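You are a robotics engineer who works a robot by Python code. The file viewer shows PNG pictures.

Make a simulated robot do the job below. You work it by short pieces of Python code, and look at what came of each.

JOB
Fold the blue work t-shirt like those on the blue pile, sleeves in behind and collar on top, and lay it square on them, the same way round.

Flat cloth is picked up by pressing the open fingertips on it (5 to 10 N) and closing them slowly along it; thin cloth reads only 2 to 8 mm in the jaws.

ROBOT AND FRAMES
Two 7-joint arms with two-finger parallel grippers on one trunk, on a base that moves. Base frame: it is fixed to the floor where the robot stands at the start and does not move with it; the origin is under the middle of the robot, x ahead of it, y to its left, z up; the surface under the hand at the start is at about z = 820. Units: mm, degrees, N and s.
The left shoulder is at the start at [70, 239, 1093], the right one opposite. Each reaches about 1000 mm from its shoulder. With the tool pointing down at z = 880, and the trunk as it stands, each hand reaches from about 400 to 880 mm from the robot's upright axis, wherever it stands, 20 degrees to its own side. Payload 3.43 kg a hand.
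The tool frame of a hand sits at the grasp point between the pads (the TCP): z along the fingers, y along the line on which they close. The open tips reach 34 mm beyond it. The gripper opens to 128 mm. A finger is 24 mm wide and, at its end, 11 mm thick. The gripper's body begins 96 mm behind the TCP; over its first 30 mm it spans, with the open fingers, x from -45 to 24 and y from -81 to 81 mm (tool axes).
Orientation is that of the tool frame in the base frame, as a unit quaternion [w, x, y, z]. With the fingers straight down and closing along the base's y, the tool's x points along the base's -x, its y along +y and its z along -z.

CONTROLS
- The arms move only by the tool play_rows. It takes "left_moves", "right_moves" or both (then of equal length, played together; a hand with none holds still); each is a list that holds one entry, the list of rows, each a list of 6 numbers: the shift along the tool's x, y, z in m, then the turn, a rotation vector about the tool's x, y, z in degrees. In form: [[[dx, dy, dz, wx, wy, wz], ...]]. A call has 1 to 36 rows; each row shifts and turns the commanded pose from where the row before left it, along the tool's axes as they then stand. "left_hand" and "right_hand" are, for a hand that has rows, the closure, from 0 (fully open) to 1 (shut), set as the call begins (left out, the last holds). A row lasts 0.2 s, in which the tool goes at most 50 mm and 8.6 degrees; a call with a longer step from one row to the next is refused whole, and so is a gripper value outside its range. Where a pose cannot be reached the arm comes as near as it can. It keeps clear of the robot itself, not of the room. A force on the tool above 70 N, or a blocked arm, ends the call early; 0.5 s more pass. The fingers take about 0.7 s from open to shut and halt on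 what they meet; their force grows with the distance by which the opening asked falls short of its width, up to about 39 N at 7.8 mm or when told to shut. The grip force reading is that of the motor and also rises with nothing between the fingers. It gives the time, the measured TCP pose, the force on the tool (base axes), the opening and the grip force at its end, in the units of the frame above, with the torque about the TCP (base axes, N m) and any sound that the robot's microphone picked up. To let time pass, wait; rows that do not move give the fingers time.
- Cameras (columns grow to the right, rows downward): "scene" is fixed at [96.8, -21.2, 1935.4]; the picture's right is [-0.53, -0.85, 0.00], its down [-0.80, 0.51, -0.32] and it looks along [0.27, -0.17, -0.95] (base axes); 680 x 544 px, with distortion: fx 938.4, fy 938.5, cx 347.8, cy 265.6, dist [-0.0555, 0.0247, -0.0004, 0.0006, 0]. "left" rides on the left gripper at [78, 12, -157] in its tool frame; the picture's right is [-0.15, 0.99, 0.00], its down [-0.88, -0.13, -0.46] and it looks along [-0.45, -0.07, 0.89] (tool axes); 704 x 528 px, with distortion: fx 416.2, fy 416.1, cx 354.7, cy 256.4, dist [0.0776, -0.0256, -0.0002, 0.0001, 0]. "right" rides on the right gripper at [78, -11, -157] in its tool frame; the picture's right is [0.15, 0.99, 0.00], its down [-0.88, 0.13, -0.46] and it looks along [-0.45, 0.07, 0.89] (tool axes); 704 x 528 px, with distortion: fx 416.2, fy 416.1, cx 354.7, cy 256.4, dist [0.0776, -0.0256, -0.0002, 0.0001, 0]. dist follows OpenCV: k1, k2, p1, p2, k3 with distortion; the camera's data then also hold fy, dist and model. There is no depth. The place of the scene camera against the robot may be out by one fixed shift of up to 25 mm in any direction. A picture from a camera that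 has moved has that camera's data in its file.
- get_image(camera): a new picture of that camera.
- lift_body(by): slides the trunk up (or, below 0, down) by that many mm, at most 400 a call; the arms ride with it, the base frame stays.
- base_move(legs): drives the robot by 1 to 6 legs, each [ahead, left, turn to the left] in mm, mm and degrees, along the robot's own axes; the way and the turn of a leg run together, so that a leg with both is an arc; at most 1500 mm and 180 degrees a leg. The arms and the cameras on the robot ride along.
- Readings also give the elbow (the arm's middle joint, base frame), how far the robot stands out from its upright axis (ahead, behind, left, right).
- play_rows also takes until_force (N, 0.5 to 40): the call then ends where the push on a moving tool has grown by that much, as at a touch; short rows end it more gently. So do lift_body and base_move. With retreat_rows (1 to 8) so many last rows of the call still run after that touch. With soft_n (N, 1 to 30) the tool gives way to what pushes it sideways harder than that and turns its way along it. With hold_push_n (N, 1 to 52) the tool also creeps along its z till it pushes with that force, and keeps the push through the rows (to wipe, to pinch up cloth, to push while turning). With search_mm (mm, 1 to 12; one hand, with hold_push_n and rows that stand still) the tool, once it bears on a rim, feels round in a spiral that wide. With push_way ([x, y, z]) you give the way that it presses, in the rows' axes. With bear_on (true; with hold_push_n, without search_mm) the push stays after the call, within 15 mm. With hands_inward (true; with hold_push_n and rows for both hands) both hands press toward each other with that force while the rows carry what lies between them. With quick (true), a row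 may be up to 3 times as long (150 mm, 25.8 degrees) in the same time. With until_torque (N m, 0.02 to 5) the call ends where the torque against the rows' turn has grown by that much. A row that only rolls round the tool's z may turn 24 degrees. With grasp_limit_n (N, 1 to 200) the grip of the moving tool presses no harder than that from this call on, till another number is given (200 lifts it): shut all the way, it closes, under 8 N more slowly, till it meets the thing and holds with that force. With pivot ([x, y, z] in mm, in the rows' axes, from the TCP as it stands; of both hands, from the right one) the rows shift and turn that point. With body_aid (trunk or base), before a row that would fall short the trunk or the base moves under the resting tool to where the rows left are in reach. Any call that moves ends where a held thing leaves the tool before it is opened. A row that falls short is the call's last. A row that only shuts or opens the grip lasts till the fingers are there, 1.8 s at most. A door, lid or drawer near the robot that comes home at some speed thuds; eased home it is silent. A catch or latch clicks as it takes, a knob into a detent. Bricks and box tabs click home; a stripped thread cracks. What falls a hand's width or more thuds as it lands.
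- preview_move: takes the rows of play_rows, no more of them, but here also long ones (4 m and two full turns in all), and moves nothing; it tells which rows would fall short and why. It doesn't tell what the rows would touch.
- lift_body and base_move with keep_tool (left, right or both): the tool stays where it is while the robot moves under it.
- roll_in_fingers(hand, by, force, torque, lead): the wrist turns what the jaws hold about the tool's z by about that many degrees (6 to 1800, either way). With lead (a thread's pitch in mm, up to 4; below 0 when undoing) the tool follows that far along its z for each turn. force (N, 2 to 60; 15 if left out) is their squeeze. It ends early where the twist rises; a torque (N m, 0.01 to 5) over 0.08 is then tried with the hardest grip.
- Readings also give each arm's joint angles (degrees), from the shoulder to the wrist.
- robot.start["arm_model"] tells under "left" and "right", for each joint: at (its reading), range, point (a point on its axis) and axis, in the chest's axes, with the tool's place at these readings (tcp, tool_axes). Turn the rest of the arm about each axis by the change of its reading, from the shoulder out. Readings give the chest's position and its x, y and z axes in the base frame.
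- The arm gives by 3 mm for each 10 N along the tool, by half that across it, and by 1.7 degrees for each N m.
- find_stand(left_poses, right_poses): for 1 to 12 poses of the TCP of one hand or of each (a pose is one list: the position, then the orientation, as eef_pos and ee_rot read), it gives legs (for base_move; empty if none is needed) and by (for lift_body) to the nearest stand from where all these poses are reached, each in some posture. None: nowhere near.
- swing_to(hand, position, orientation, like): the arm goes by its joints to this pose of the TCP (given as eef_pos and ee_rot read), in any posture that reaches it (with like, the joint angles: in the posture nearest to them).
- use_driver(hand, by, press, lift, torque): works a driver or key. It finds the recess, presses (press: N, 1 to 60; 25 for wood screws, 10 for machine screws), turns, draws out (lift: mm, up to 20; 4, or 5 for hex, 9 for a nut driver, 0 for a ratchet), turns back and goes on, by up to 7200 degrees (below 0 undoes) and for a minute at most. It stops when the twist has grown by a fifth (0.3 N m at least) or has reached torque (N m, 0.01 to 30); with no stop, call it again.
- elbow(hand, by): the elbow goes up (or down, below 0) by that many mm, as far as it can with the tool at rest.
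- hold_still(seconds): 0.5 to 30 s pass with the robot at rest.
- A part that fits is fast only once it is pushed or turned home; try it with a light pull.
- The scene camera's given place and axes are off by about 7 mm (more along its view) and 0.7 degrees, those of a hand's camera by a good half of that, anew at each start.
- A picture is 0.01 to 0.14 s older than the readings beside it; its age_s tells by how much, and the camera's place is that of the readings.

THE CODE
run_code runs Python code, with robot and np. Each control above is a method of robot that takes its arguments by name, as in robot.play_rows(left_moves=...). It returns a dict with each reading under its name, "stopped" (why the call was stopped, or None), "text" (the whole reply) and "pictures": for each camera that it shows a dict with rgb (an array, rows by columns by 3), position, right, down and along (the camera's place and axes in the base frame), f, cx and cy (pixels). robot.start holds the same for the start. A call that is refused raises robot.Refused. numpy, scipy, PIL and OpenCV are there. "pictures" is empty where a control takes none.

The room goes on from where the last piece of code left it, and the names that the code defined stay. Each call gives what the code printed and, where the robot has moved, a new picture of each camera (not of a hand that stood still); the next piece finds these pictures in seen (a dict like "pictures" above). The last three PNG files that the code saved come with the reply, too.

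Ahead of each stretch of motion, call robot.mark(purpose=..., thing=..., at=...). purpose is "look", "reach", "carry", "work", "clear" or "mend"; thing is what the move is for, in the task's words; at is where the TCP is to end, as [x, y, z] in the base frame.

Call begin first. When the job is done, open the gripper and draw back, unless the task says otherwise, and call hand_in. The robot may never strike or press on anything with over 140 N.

Request:
begin()

```text
The code runs in /workdir/runs/start0.
time: 0.0
left_eef_pos: [362.3, -2.0, 1066.4]
left_ee_rot: [-0.001, 0.0, 1.0, 0.0]
left_ft_force: [0.0, 0.0, 0.0]
left_wrist_torque: [0.0, 0.0, 0.0]
left_opening: 128.0
left_grip_force: 0.0
left_joint angles: [108.2, 13.9, -70.6, 122.9, -62.1, 99.1, -65.6]
left_elbow: [469.0, 313.0, 1235.0]
right_eef_pos: [350.1, -388.0, 1030.8]
right_ee_rot: [-0.001, 0.0, 1.0, 0.001]
right_ft_force: [0.0, 0.0, 0.0]
right_wrist_torque: [0.0, 0.0, 0.0]
right_opening: 128.0
right_grip_force: 0.1
right_joint angles: [146.2, 77.0, -116.9, 135.7, -61.7, 101.2, -121.4]
right_elbow: [152.0, -650.0, 1188.0]
trunk travel left (down, up): [-573.0, 367.0]
robot x, y, heading: [-0.1, 0.3, 0.1]
stands out: [560.0, 300.0, 390.0, 730.0]
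chest position: [3.3, -1.8, 1092.5]
chest axes: [[1.0, 0.0, -0.003], [0.0, 1.0, 0.0017], [0.003, -0.0017, 1.0]]
at 0 s; pictures: scene, right, left
```

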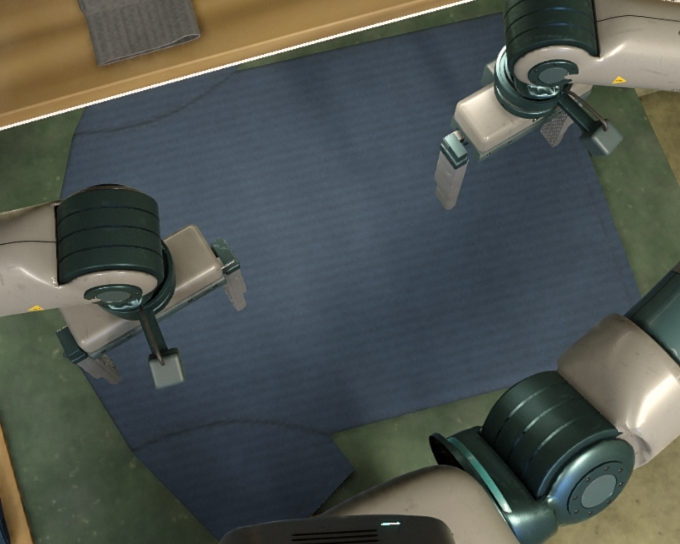

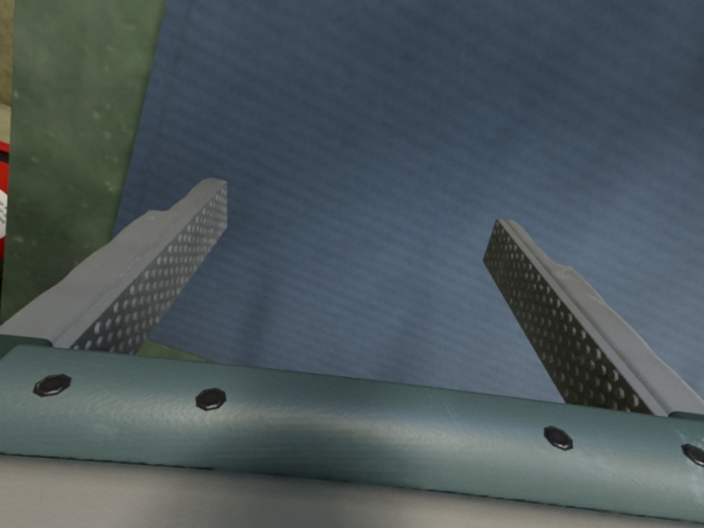

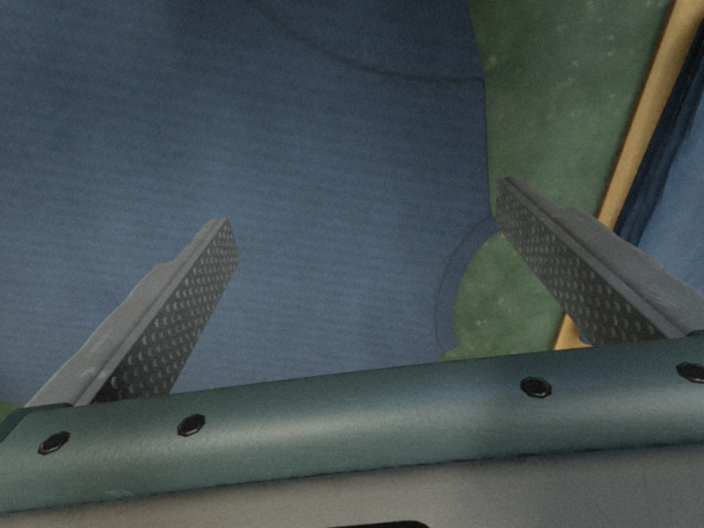

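```python
import numpy as np, cv2, json
from PIL import Image
S=robot.start
print(S.keys())
for k,v in S['pictures'].items():
    print(k,{a:(b if a!='rgb' else b.shape) for a,b in v.items()})
print(json.dumps(S['arm_model'],default=str)[:3000])
print(S['text'])
def proj(c,P):
    P=np.asarray(P,float)
    d=P-np.array(c['position'])
    x=d@np.array(c['right']);y=d@np.array(c['down']);z=d@np.array(c['along'])
    x=x/z;y=y/z
    k1,k2,p1,p2,k3=c['dist']
    r2=x*x+y*y
    s=1+k1*r2+k2*r2**2+k3*r2**3
    xd=x*s+2*p1*x*y+p2*(r2+2*x*x);yd=y*s+p1*(r2+2*y*y)+2*p2*x*y
    u=c['f']*xd+c['cx'];v=c.get('fy',c['f'])*yd+c['cy']
    bad=(z<=0)|(r2>1.6)
    u=np.where(bad,-1e4,u);v=np.where(bad,-1e4,v)
    return np.stack([u,v],-1)
def ray(c,uv):
    K=np.array([[c['f'],0,c['cx']],[0,c.get('fy',c['f']),c['cy']],[0,0,1]])
    p=cv2.undistortPoints(np.array(uv,float).reshape(-1,1,2),K,np.array(c['dist'],float)).reshape(-1,2)
    return p[:,:1]*np.array(c['right'])+p[:,1:]*np.array(c['down'])+np.array(c['along'])
def back(c,uv,z=820):
    d=ray(c,uv);o=np.array(c['position'])
    return o+d*((z-o[2])/d[:,2:3])
def ortho(c,z=820,xr=(0,1000),yr=(-750,650),s=0.75,grid=True):
    xs=np.arange(xr[1],xr[0],-1/s);ys=np.arange(yr[1],yr[0],-1/s)
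    X,Y=np.meshgrid(xs,ys,indexing='ij')
    uv=proj(c,np.stack([X,Y,np.full_like(X,z)],-1)).astype(np.float32)
    im=cv2.remap(np.ascontiguousarray(c['rgb']),uv[...,0],uv[...,1],cv2.INTER_CUBIC)
    if grid: im=addgrid(im,xr,yr,s)
    return im
def addgrid(im,xr,yr,s,step=100):
    ov=im.copy()
    for x in range(int(np.ceil(xr[0]/step))*step,int(xr[1])+1,step):
        r=int((xr[1]-x)*s);cv2.line(ov,(0,r),(im.shape[1],r),(255,255,0),1)
    for y in range(int(np.ceil(yr[0]/step))*step,int(yr[1])+1,step):
        r=int((yr[1]-y)*s);cv2.line(ov,(r,0),(r,im.shape[0]),(255,255,0),1)
    im=cv2.addWeighted(im,0.75,ov,0.25,0)
    for x in range(int(np.ceil(xr[0]/step))*step,int(xr[1])+1,step):
        r=int((xr[1]-x)*s);cv2.putText(im,str(x),(2,r-2),0,0.4,(255,255,0),1)
    for y in range(int(np.ceil(yr[0]/step))*step,int(yr[1])+1,step):
        r=int((yr[1]-y)*s);cv2.putText(im,str(y),(r+2,12),0,0.4,(255,255,0),1)
    return im
def gam(im,g=0.7): return (255*(im/255.)**g).astype(np.uint8)
def save(im,n): Image.fromarray(im).save(n)
P=S['pictures']
save(gam(ortho(P['scene'])),'o_scene.png')
save(gam(ortho(P['left'])),'o_left.png')
save(gam(ortho(P['right'])),'o_right.png')
```

```text
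dict_keys(['stopped', 'text', 'time', 'left_eef_pos', 'left_ee_rot', 'left_ft_force', 'left_wrist_torque', 'left_opening', 'left_grip_force', 'left_joint angles', 'left_elbow', 'right_eef_pos', 'right_ee_rot', 'right_ft_force', 'right_wrist_torque', 'right_opening', 'right_grip_force', 'right_joint angles', 'right_elbow', 'trunk travel left (down, up)', 'robot x, y, heading', 'stands out', 'chest position', 'chest axes', 'pictures', 'arm_model'])
scene {'position': array([  96.8,  -21.2, 1935.4]), 'right': array([-0.5339, -0.8455,  0.    ]), 'down': array([-0.8009,  0.5057, -0.3207]), 'along': array([ 0.2712, -0.1712, -0.9472]), 'f': 938.4, 'cx': 347.8, 'cy': 265.6, 'fy': 938.5, 'dist': array([-0.0555,  0.0247, -0.0004,  0.0006,  0.    ]), 'model': 'radial', 'age_s': 0.06, 'rgb': (544, 680, 3)}
right {'position': array([ 272.4, -399.3, 1187.4]), 'right': array([-0.146 ,  0.9893,  0.0015]), 'down': array([0.8816, 0.1294, 0.4538]), 'along': array([ 0.4487,  0.0675, -0.8911]), 'f': 416.2, 'cx': 354.7, 'cy': 256.4, 'fy': 416.1, 'dist': array([ 0.0776, -0.0256, -0.0002,  0.0001,  0.    ]), 'model': 'radial', 'age_s': 0.055, 'rgb': (528, 704, 3)}
left {'position': array([ 284.4,    8.9, 1222.9]), 'right': array([ 1.472e-01,  9.891e-01, -7.000e-04]), 'down': array([ 0.882 , -0.1309,  0.4528]), 'along': array([ 0.4479, -0.0673, -0.8915]), 'f': 416.2, 'cx': 354.7, 'cy': 256.4, 'fy': 416.1, 'dist': array([ 0.0776, -0.0256, -0.0002,  0.0001,  0.    ]), 'model': 'radial', 'age_s': 0.029, 'rgb': (528, 704, 3)}
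{"left": {"at": [108.17, 13.91, -70.62, 122.94, -62.08, 99.1, -65.64], "range": [[-66.0, 170.0], [-23.0, 147.0], [-147.0, 147.0], [2.0, 144.0], [-164.0, 164.0], [-115.0, 115.0], [-172.0, 172.0]], "point": [[66.7, 165.1, 0.3], [66.7, 241.3, 0.2], [185.1, 272.2, 39.4], [465.1, 314.6, 143.5], [448.3, 208.1, 175.9], [354.9, 2.4, 212.5], [355.2, 2.2, 157.5]], "axis": [[0.0, -1.0, 0.0017], [-0.3146, 0.0016, 0.9492], [-0.9214, -0.2409, -0.305], [0.3725, -0.3236, -0.8698], [0.408, 0.8989, -0.1597], [0.9109, -0.4126, 0.0052], [-0.0041, 0.0035, 1.0]], "slides": [false, false, false, false, false, false, false], "tcp": [355.9, 1.5, -23.5], "tool_axes": [[-1.0, 0.0001, -0.0041], [0.0001, 1.0, -0.0035], [0.0041, -0.0035, -1.0]]}, "right": {"at": [146.17, 77.03, -116.9, 135.7, -61.72, 101.21, -121.42], "range": [[-66.0, 170.0], [-23.0, 147.0], [-147.0, 147.0], [2.0, 144.0], [-164.0, 164.0], [-115.0, 115.0], [-172.0, 172.0]], "point": [[66.7, -161.5, 0.8], [66.7, -237.6, 1.0], [82.7, -362.8, 25.2], [148.0, -648.4, 97.1], [225.9, -575.7, 133.4], [342.7, -384.0, 178.0], [343.0, -384.1, 123.0]], "axis": [[0.0, -1.0, 0.0017], [0.8323, -0.0009, -0.5543], [0.1244, -0.9742, 0.1884], [-0.4979, 0.103, 0.8611], [0.5104, 0.8376, 0.195], [-0.8534, 0.5213, -0.0056], [0.0051, -0.0024, -1.0]], "slides": [false, false, false, false, false, false, false], "tcp": [343.9, -384.6, -58.0], "tool_axes": [[-1.0, -0.0001, -0.0051], [-0.0001, 1.0, -0.0024], [0.0051, -0.0024, -1.0]]}}
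time: 0.0
left_eef_pos: [362.3, -2.0, 1066.4]
left_ee_rot: [-0.001, 0.0, 1.0, 0.0]
left_ft_force: [0.0, 0.0, 0.0]
left_wrist_torque: [0.0, 0.0, 0.0]
left_opening: 128.0
left_grip_force: 0.0
left_joint angles: [108.2, 13.9, -70.6, 122.9, -62.1, 99.1, -65.6]
left_elbow: [469.0, 313.0, 1235.0]
right_eef_pos: [350.1, -388.0, 1030.8]
right_ee_rot: [-0.001, 0.0, 1.0, 0.001]
right_ft_force: [0.0, 0.0, 0.0]
right_wrist_torque: [0.0, 0.0, 0.0]
right_opening: 128.0
right_grip_force: 0.1
right_joint angles: [146.2, 77.0, -116.9, 135.7, -61.7, 101.2, -121.4]
right_elbow: [152.0, -650.0, 1188.0]
trunk travel left (down, up): [-573.0, 367.0]
robot x, y, heading: [-0.1, 0.3, 0.1]
stands out: [560.0, 300.0, 390.0, 730.0]
chest position: [3.3, -1.8, 1092.5]
chest axes: [[1.0, 0.0, -0.003], [0.0, 1.0, 0.0017], [0.003, -0.0017, 1.0]]
at 0 s; pictures: o_scene.png, o_left.png, o_right.png
```

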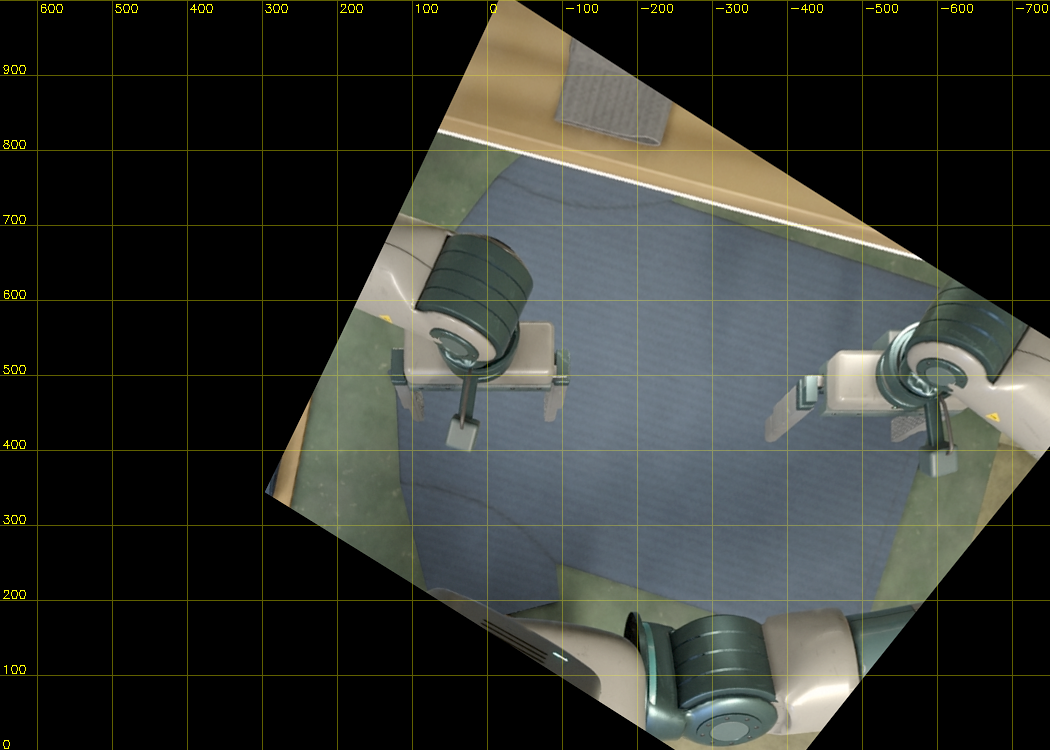

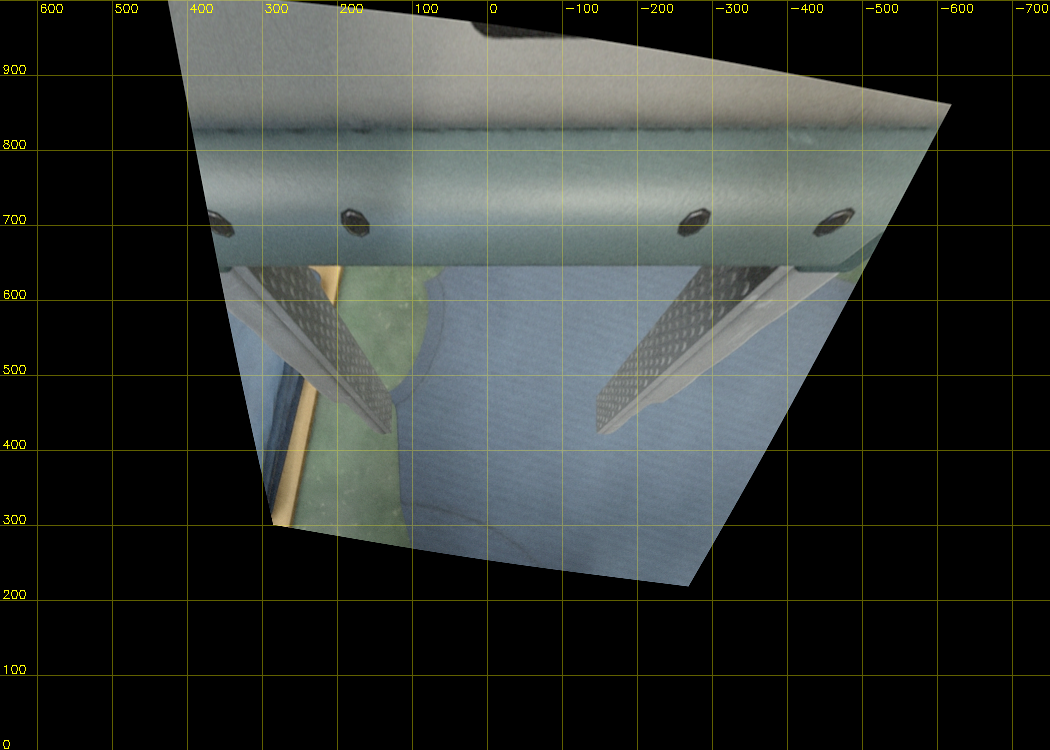

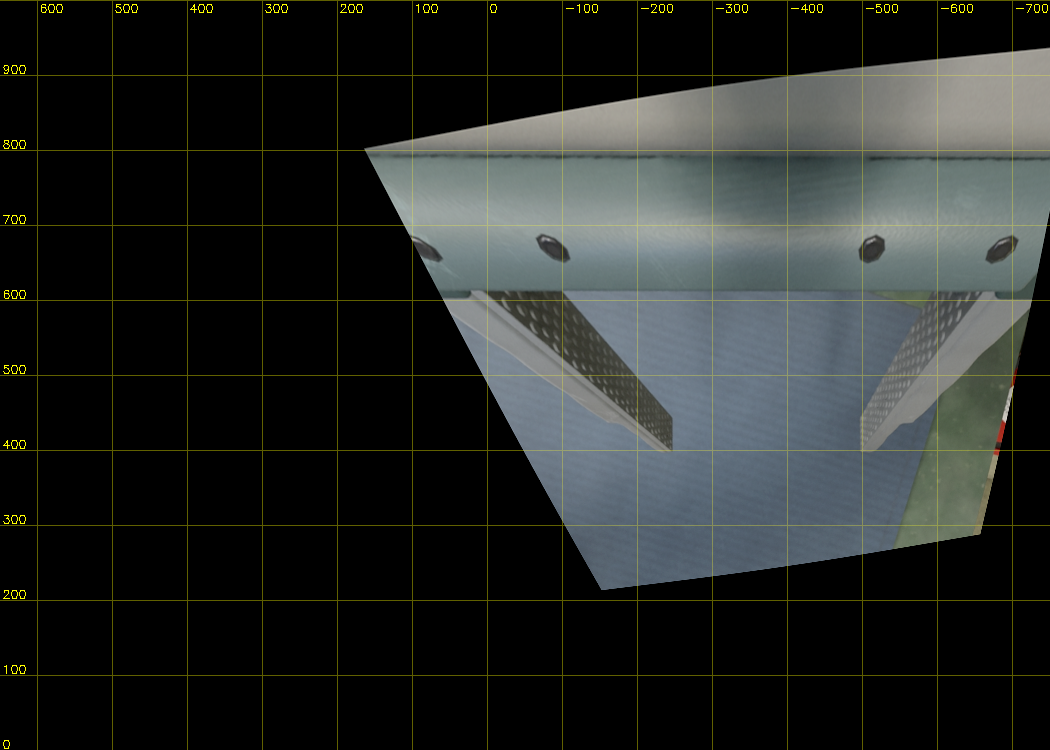

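```python
def big(im,s=2,g=0.7): return gam(cv2.resize(np.ascontiguousarray(im),None,fx=s,fy=s,interpolation=cv2.INTER_CUBIC),g)
save(big(P['scene']['rgb']),'a.png');save(big(P['left']['rgb']),'b.png');save(big(P['right']['rgb']),'c.png')
print([m for m in dir(robot) if not m.startswith('_')])
```

```text
['Refused', 'start']
at 0 s; pictures: a.png, b.png, c.png
```

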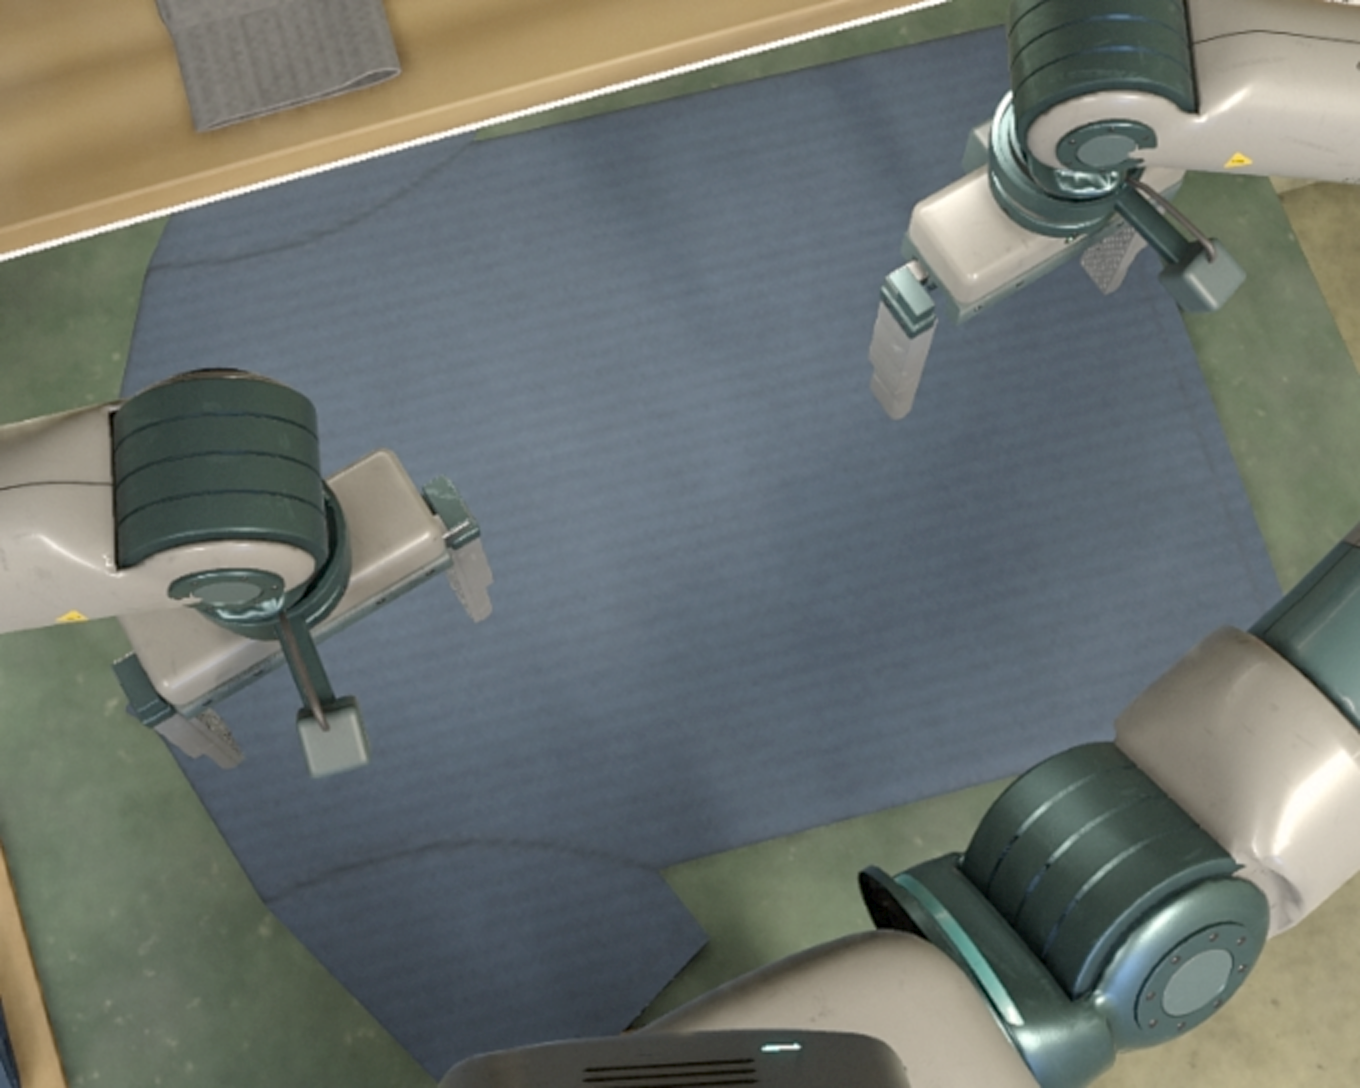

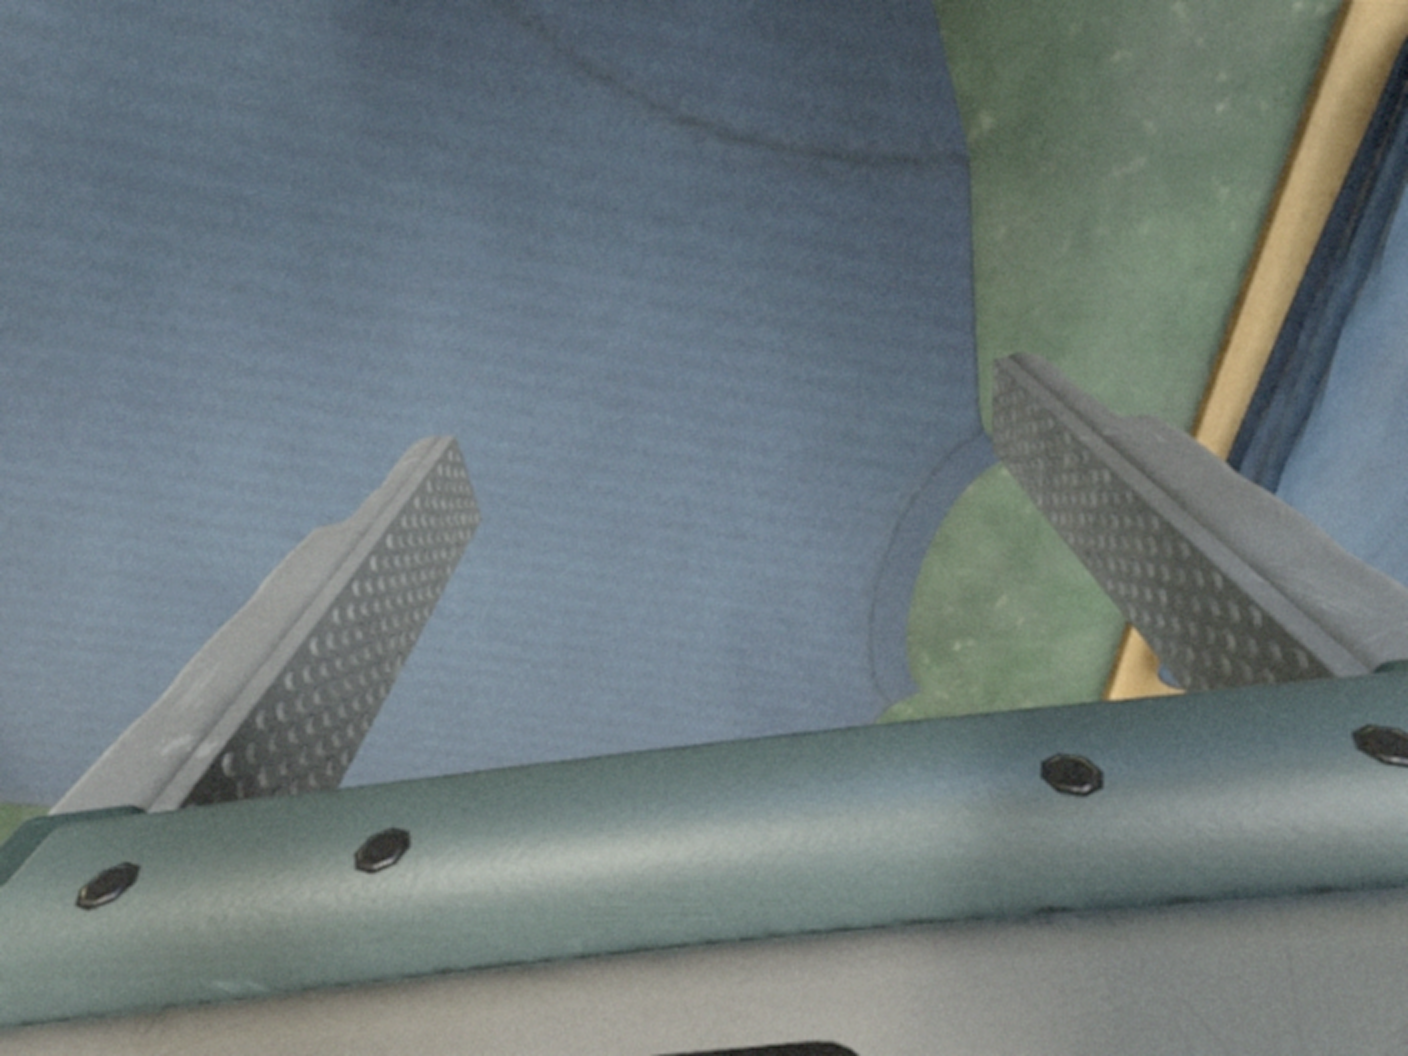

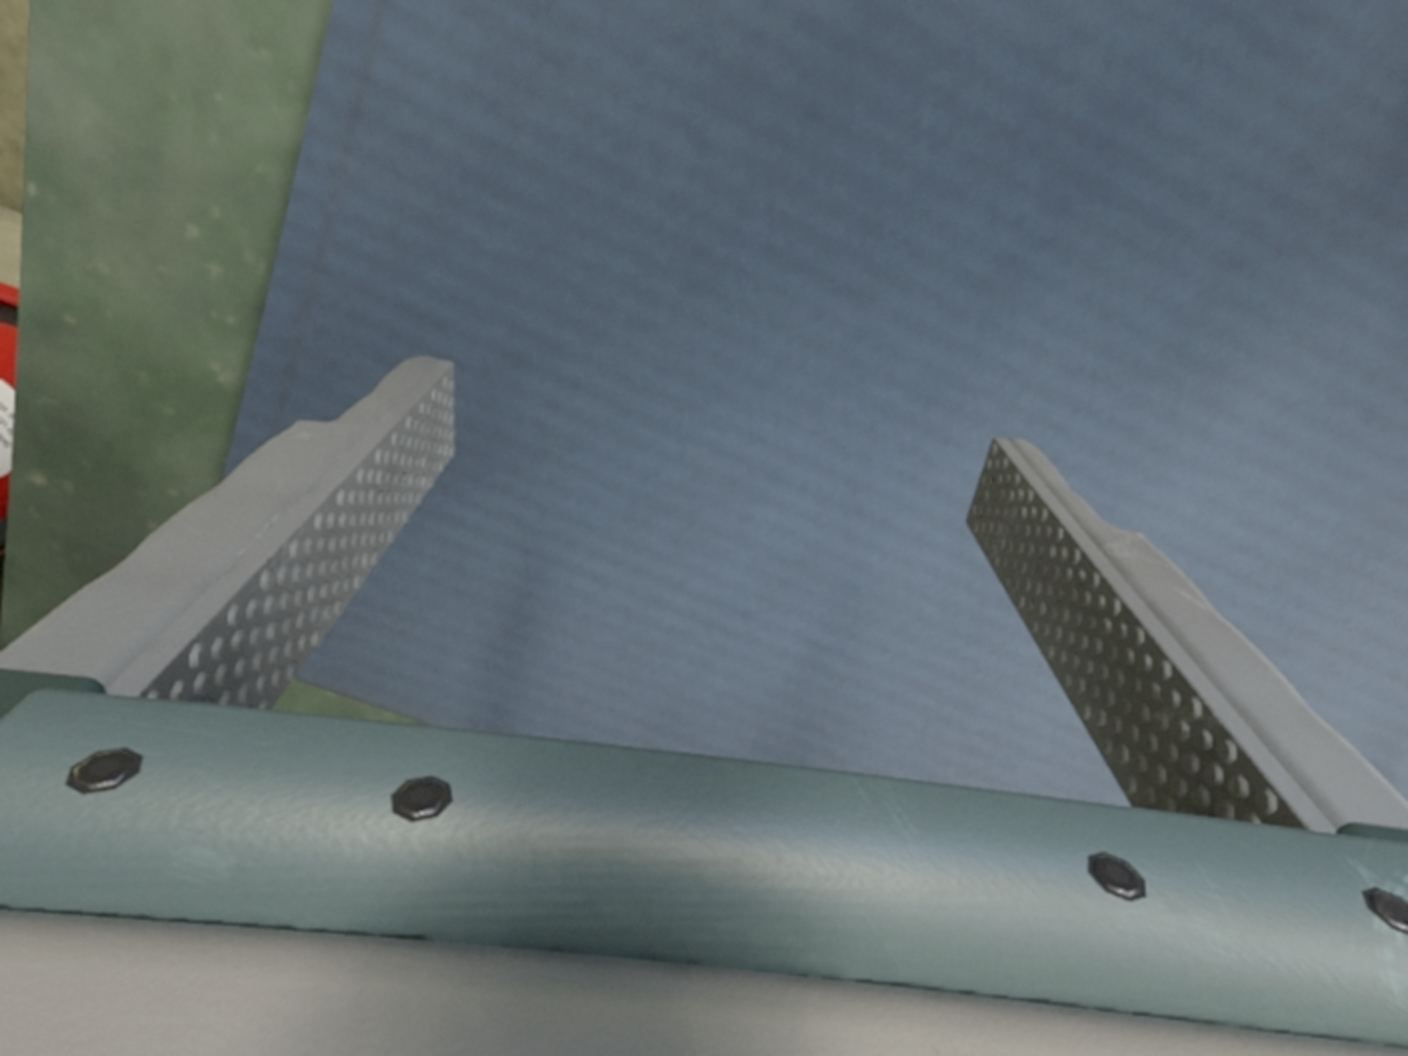

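```python
from scipy.spatial.transform import Rotation as Rot, Slerp
from scipy.interpolate import CubicSpline, PchipInterpolator
def q2R(q): return Rot.from_quat([q[1],q[2],q[3],q[0]])
def R2q(R):
    q=R.as_quat();return [float(q[3]),float(q[0]),float(q[1]),float(q[2])]
RD=q2R([0,0,1,0])
def ori(yaw=0,pitch=0,roll=0):
    # fingers down; pitch>0 tips fingers toward the yawed +x; roll>0 tips fingers toward the yawed +y
    return Rot.from_euler('z',yaw,degrees=True)*Rot.from_euler('y',-pitch,degrees=True)*Rot.from_euler('x',roll,degrees=True)*RD
st=dict(S)
def upd(r):
    global st
    for k,v in r.items():
        if k!='pictures': st[k]=v
    return r
def pose(h): return np.array(st[h+'_eef_pos'],float),q2R(st[h+'_ee_rot'])
def torows(p0,R0,seq):
    rows=[]
    for p,R in seq:
        d=R0.inv().apply(np.array(p)-p0)/1000
        w=(R0.inv()*R).as_rotvec(degrees=True)
        rows.append([float(x) for x in np.r_[d,w]]);p0=np.array(p,float);R0=R
    return rows
def ease(n,a=0.25):
    t=(np.arange(n)+0.5)/n
    v=np.minimum(1,np.minimum(t,1-t)/a+0.15) if a>0 else np.ones(n)
    return np.cumsum(v)/v.sum()
def curve(p0,R0,wps):
    ps=np.array([p0]+[w[0] for w in wps],float);Rs=Rot.concatenate([R0]+[w[1] for w in wps])
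    d=[max(np.linalg.norm(ps[i+1]-ps[i])/45,np.degrees((Rs[i].inv()*Rs[i+1]).magnitude())/7.8,1e-3) for i in range(len(wps))]
    t=np.r_[0,np.cumsum(d)];T=t[-1];t=t/T
    f=PchipInterpolator(t,ps,axis=0);sl=Slerp(t,Rs)
    return (lambda u:(f(min(u,1.)),sl(min(u,1.)))),T
def plan(L=None,R=None,vmax=45,wmax=8.2,a=0.2,nmin=2):
    cs={}
    for h,w in(('left',L),('right',R)):
        if w: cs[h]=curve(*pose(h),w)[0]
    for n in range(nmin,200):
        u=ease(n,a);out={};ok=True
        for h,c in cs.items():
            rows=torows(*pose(h),[c(x) for x in u]);A=np.array(rows)
            if np.linalg.norm(A[:,:3],axis=1).max()>vmax/1000 or np.linalg.norm(A[:,3:],axis=1).max()>wmax: ok=False;break
            out[h+'_moves']=[rows]
        if ok: return out
def brief(r=None):
    if r is not None: print('stopped:',r.get('stopped'))
    for h in('left','right'):
        print(h,np.round(st[h+'_eef_pos'],1),np.round(st[h+'_ee_rot'],3),'F',st[h+'_ft_force'],'open',st[h+'_opening'],'grip',st[h+'_grip_force'],'elb',st[h+'_elbow'],'J',st[h+'_joint angles'])
    print('t',st['time'],'base',st['robot x, y, heading'],'chest',st['chest position'])
def play(m,**k):
    r=upd(robot.play_rows(**m,**k));return r
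def prev(m):
    r=robot.preview_move(**m);print(len(list(m.values())[0][0]),'rows;',r['text']);return r
m=plan(L=[([350,370,1120],ori(-15,0))],R=[([430,-330,1040],ori(15,55))])
r=prev(m)
```

```text
10 rows; right hand would fall short: row 5, 6, 7, 8, 9, 10 (row 5: joint 4 at its end (1 is at the shoulder); short by 10.0 mm and 6.0 degrees; the last pose is in reach with the trunk moved by -150.0 mm; with body_aid the robot looks for a place from which the rows are in reach)
at 0 s; pictures: scene
```

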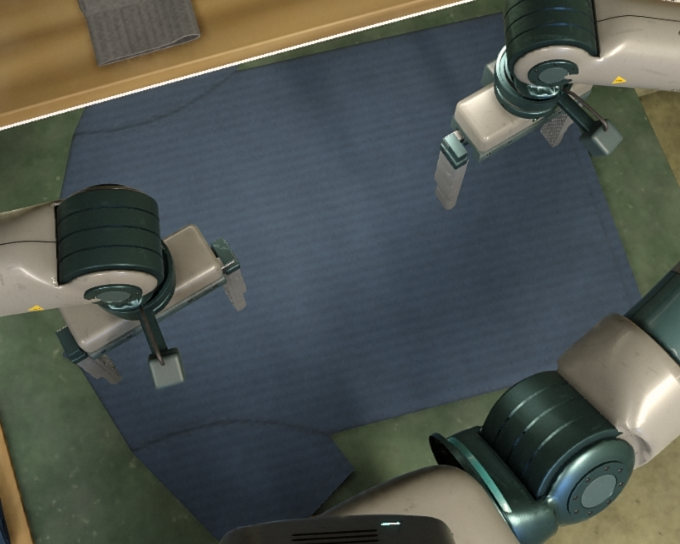

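```python
m=plan(L=[([330,390,1130],ori(-15,0))])
r=robot.preview_move(**m);print(r['text'])
if 'short' not in r['text']:
    robot.mark(purpose='look',thing='blue pile',at=[330,390,1130])
    r=play(m);brief(r);print(r['pictures'].keys())
```

```text
every row is in reach
stopped: None
left [ 329.7  391.  1128.8] [ 0.002  0.13   0.992 -0.001] F [0.0, -0.9, 0.3] open 128.0 grip 0.1 elb [170.0, 643.0, 1202.0] J [137.7, 74.3, -91.1, 127.8, -49.7, 115.2, -132.1]
right [ 350.4 -387.5 1030.9] [-0.001  0.     1.     0.001] F [0.3, 0.1, -0.1] open 128.0 grip 0.1 elb [152.0, -651.0, 1188.0] J [145.9, 77.2, -117.0, 135.5, -62.0, 101.2, -121.8]
t 3.0 base [-0.1, 0.3, 0.1] chest [2.2, -0.1, 1093.2]
dict_keys([])
at 3 s; pictures: scene, left
```

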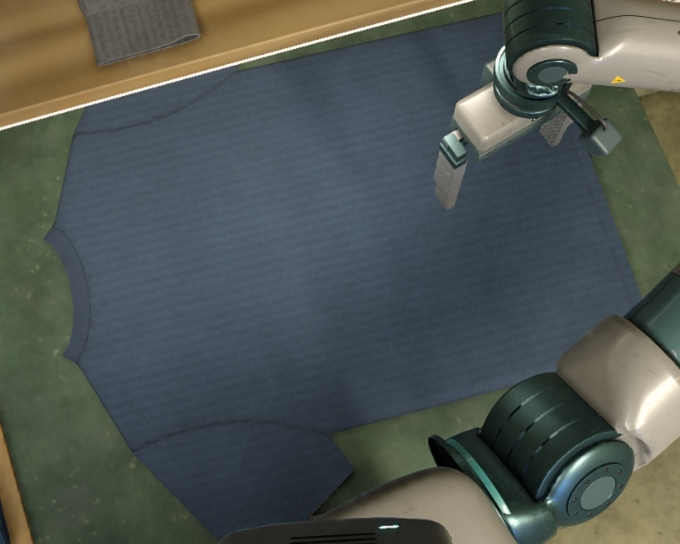

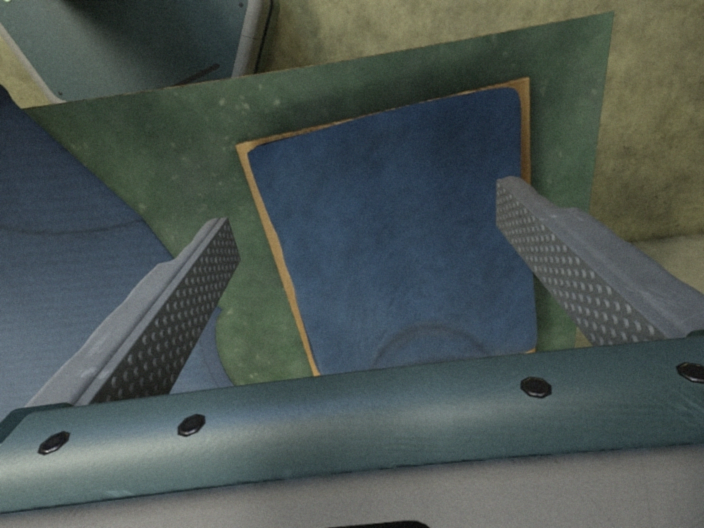

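```python
V1=dict(seen)
TH=-15.0
def nt2xy(n,t,th=None):
    a=np.radians(TH if th is None else th);return np.array([n*np.cos(a)-t*np.sin(a),n*np.sin(a)+t*np.cos(a)])
def xy2nt(p,th=None):
    p=np.asarray(p,float);a=np.radians(TH if th is None else th);return np.stack([p[...,0]*np.cos(a)+p[...,1]*np.sin(a),-p[...,0]*np.sin(a)+p[...,1]*np.cos(a)],-1)
def ortho2(c,z=820,xr=(0,950),yr=(-600,750),s=0.9,grid=True,step=100,g=0.7):
    xs=xr[1]-np.arange(int((xr[1]-xr[0])*s))/s;ys=yr[1]-np.arange(int((yr[1]-yr[0])*s))/s
    N,T=np.meshgrid(xs,ys,indexing='ij');X,Y=nt2xy(N,T)
    uv=proj(c,np.stack([X,Y,np.full_like(X,z)],-1)).astype(np.float32)
    im=gam(cv2.remap(np.ascontiguousarray(c['rgb']),uv[...,0],uv[...,1],cv2.INTER_CUBIC),g)
    return addgrid(im,xr,yr,s,step) if grid else im
save(ortho2(V1['scene']),'a.png');save(ortho2(V1['left']),'b.png');save(big(V1['left']['rgb']),'c.png')
```

```text
at 3 s; pictures: a.png, b.png, c.png
```

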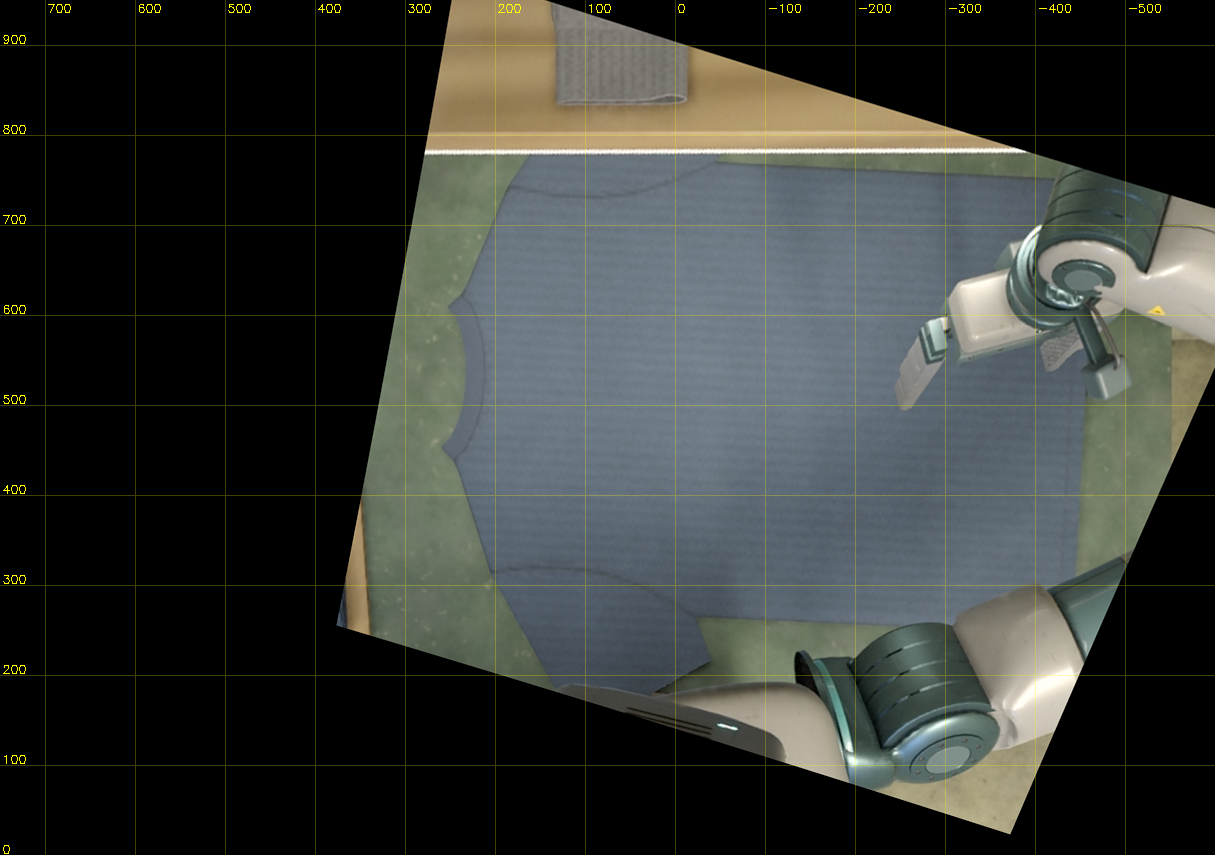

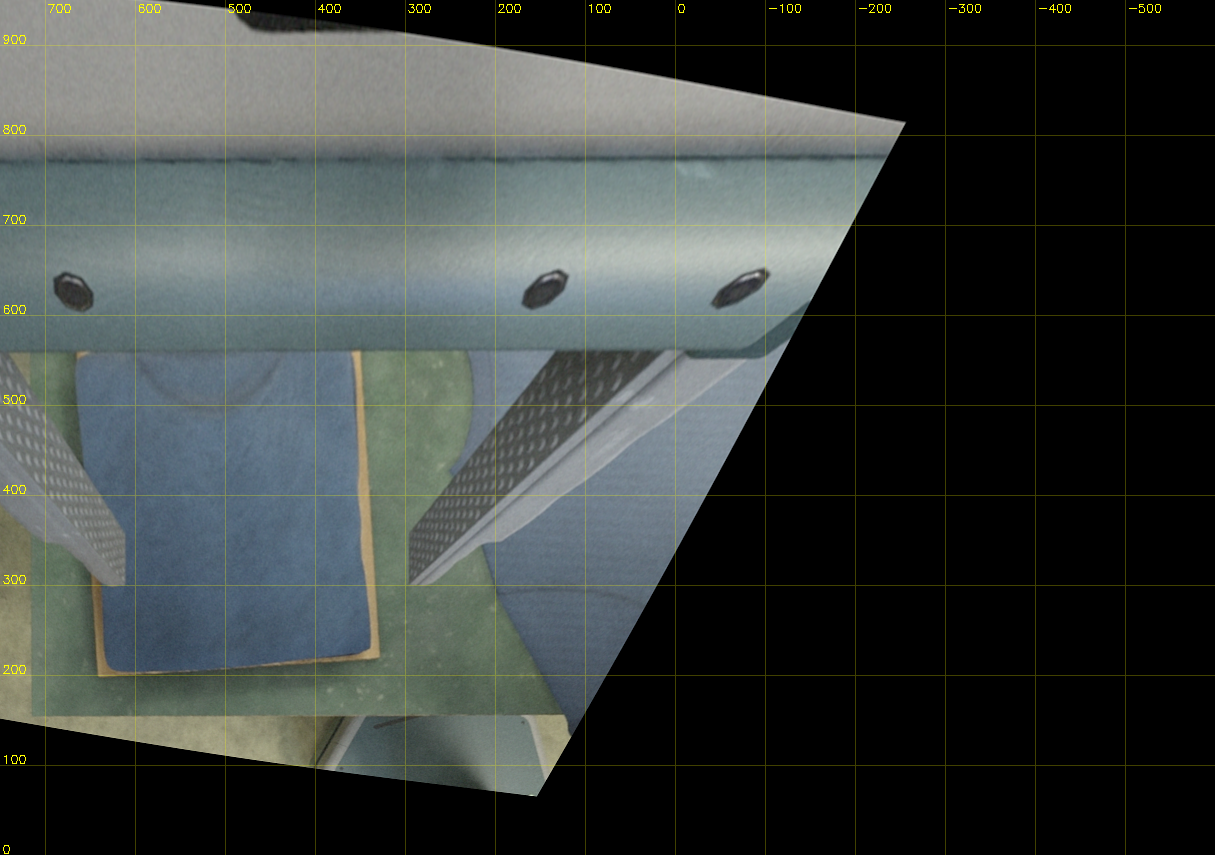

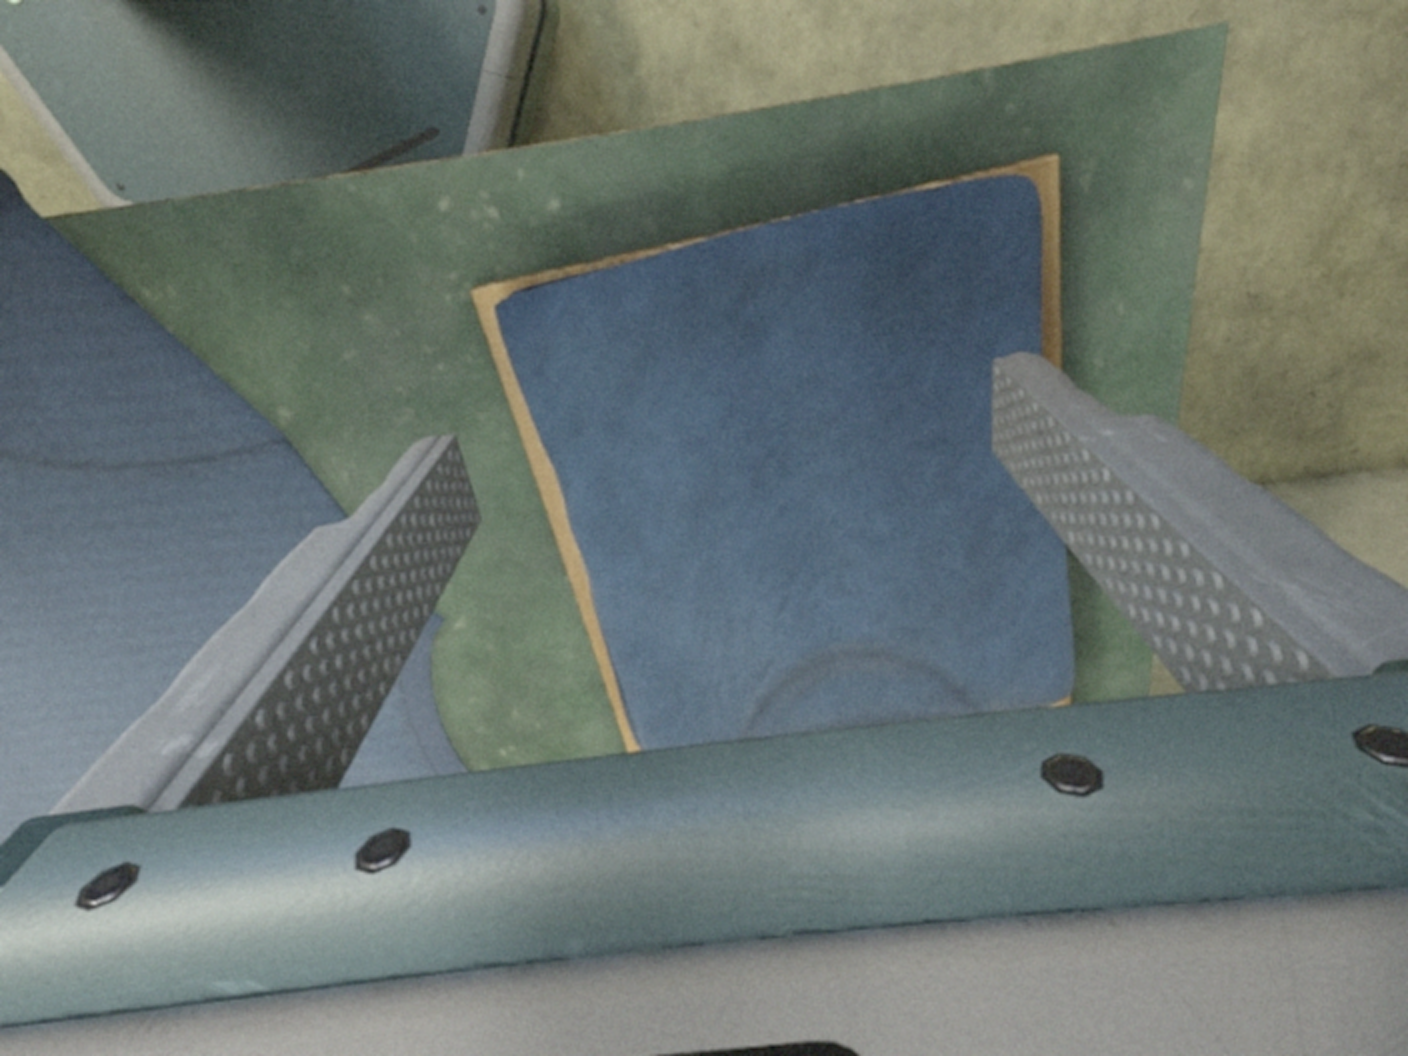

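```python
AM=S['arm_model']
def fk(h,q):
    m=AM[h];Rm=np.eye(3);tr=np.zeros(3);pts=[]
    for i in range(7):
        p=np.array(m['point'][i]);a=np.array(m['axis'][i]);a=a/np.linalg.norm(a)
        pts.append(Rm@p+tr)
        Ri=Rot.from_rotvec(a*np.radians(q[i]-m['at'][i])).as_matrix()
        tr=Rm@(p-Ri@p)+tr;Rm=Rm@Ri
    A=np.array(m['tool_axes'])
    return Rm@np.array(m['tcp'])+tr,Rm@A.T,np.array(pts)
print(fk('left',st['left_joint angles'])[:2])
for j4 in(2,10,20,40,90,120,135,144):
    q=list(AM['left']['at']);q[3]=j4;p=fk('left',q)[2];print(j4,np.linalg.norm(p[5]-p[1]))
def PQ(n,t,z,R): return [*[float(x) for x in nt2xy(n,t)],float(z)]+R2q(R)
try:
    r=robot.find_stand(left_poses=[PQ(175,95,854,ori(-15)),PQ(370,95,1020,ori(-15)),PQ(565,95,870,ori(-15))],right_poses=[PQ(250,-420,854,ori(-15)),PQ(450,-420,870,ori(-15))]);print(r['text'])
except Exception as e: print(e)
```

```text
(array([323.76498613, 393.25181327,  37.03396041]), array([[-0.96631773,  0.25725368,  0.00774527],
       [ 0.25724434,  0.96634854, -0.00394198],
       [-0.00849829, -0.00181728, -0.99997677]]))
2 766.0855609594561
10 767.8780396341808
20 764.9333180441034
40 741.9003642470318
90 590.6896707936595
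120 446.1724790679513
135 363.09829297926524
144 310.9767772689076
legs: [[75.0, 0.0, 0.0]]
by: 300.0
at 3 s; pictures: scene
```

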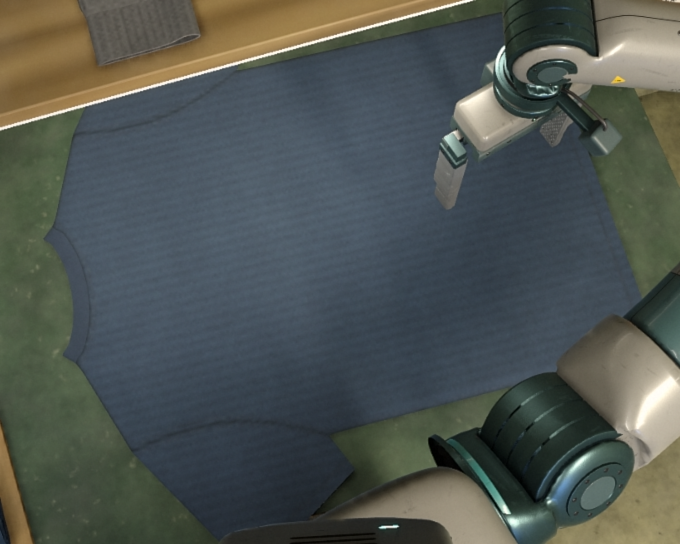

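```python
def leg_to(n,t,hd=-15):
    x,y,h=st['robot x, y, heading'];d=nt2xy(n,t)-np.array([x,y]);w=hd-h
    a=-np.radians(h+w/2);v=np.array([d[0]*np.cos(a)-d[1]*np.sin(a),d[0]*np.sin(a)+d[1]*np.cos(a)])/np.sinc(np.radians(w/2)/np.pi)
    return [float(v[0]),float(v[1]),float(w)]
lg=leg_to(-210,-130);print(lg)
robot.mark(purpose='reach',thing='blue work t-shirt, near sleeve and hem',at=[*map(float,nt2xy(175,95)),854])
r=upd(robot.base_move(legs=[lg]));brief(r);print(r['text'])
```

```text
[-225.77506597168517, -101.8598206580386, -15.1]
stopped: None
left [ 182.1  222.4 1129.5] [ 0.001  0.258  0.966 -0.001] F [0.3, -0.7, -0.2] open 128.0 grip 0.2 elb [93.0, 507.0, 1202.0] J [137.6, 74.3, -91.0, 127.6, -49.7, 115.3, -132.2]
right [-2.0000e-01 -5.3480e+02  1.0313e+03] [0.    0.131 0.991 0.001] F [0.2, 0.2, -0.1] open 128.0 grip 0.0 elb [-258.9, -738.0, 1188.0] J [146.0, 77.2, -117.0, 135.6, -61.9, 101.2, -121.6]
t 5.3 base [-233.5, -68.2, -15.0] chest [-235.7, -71.1, 1093.2]
time: 5.3
left_eef_pos: [182.1, 222.4, 1129.5]
left_ee_rot: [0.001, 0.258, 0.966, -0.001]
left_ft_force: [0.3, -0.7, -0.2]
left_wrist_torque: [0.15, 0.06, -0.01]
left_opening: 128.0
left_grip_force: 0.2
left_joint angles: [137.6, 74.3, -91.0, 127.6, -49.7, 115.3, -132.2]
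left_elbow: [93.0, 507.0, 1202.0]
right_eef_pos: [-0.2, -534.8, 1031.3]
right_ee_rot: [0.0, 0.131, 0.991, 0.001]
right_ft_force: [0.2, 0.2, -0.1]
right_wrist_torque: [-0.04, 0.04, 0.0]
right_opening: 128.0
right_grip_force: 0.0
right_joint angles: [146.0, 77.2, -117.0, 135.6, -61.9, 101.2, -121.6]
right_elbow: [-258.9, -738.0, 1188.0]
trunk travel left (down, up): [-574.0, 366.0]
robot x, y, heading: [-233.5, -68.2, -15.0]
stands out: [400.0, 300.0, 720.0, 730.0]
chest position: [-235.7, -71.1, 1093.2]
chest axes: [[0.9659, -0.2589, -0.0014], [0.2589, 0.9659, 0.0003], [0.0013, -0.0007, 1.0]]
at 5 s; pictures: scene, right, left
```

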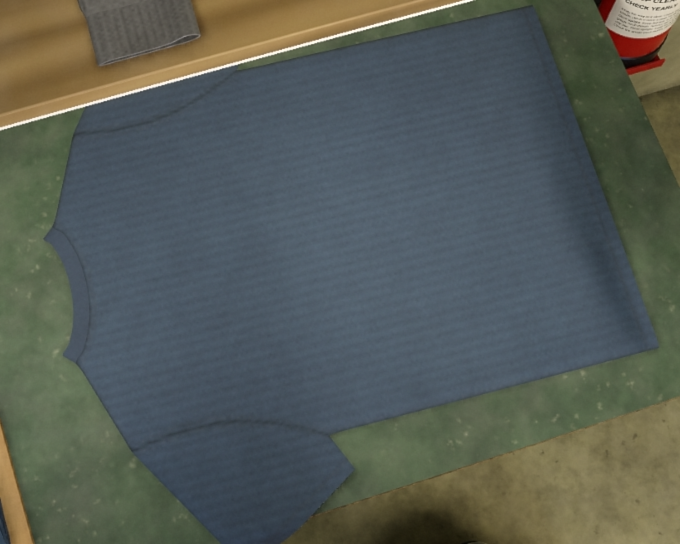

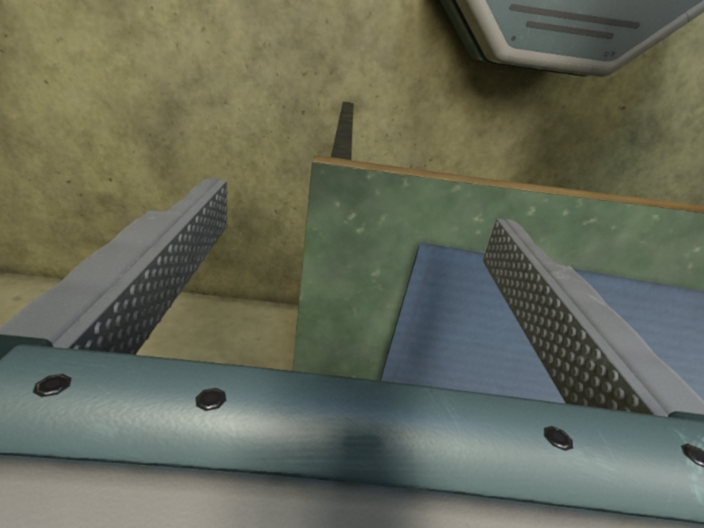

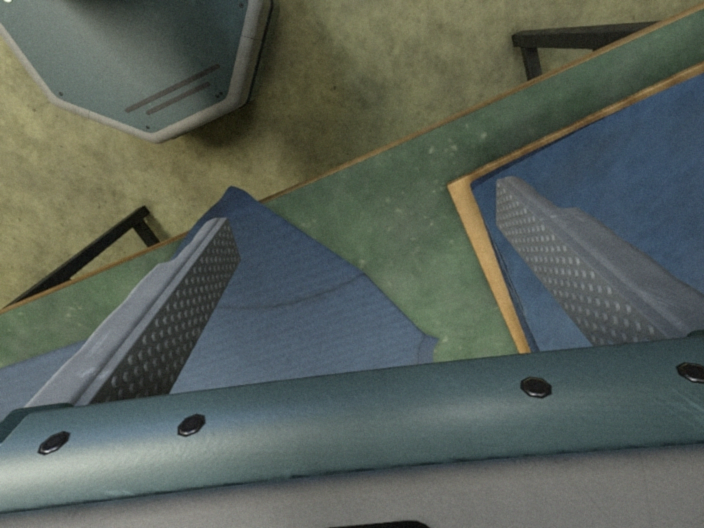

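```python
V2=dict(seen)
save(ortho2(V2['scene'],xr=(50,950),yr=(-620,420),s=1.15),'a.png')
save(ortho2(V2['left'],xr=(50,650),yr=(-100,750),s=1.4),'b.png')
save(ortho2(V2['right'],xr=(50,450),yr=(-650,-100),s=1.6),'c.png')
```

```text
at 5 s; pictures: a.png, b.png, c.png
```

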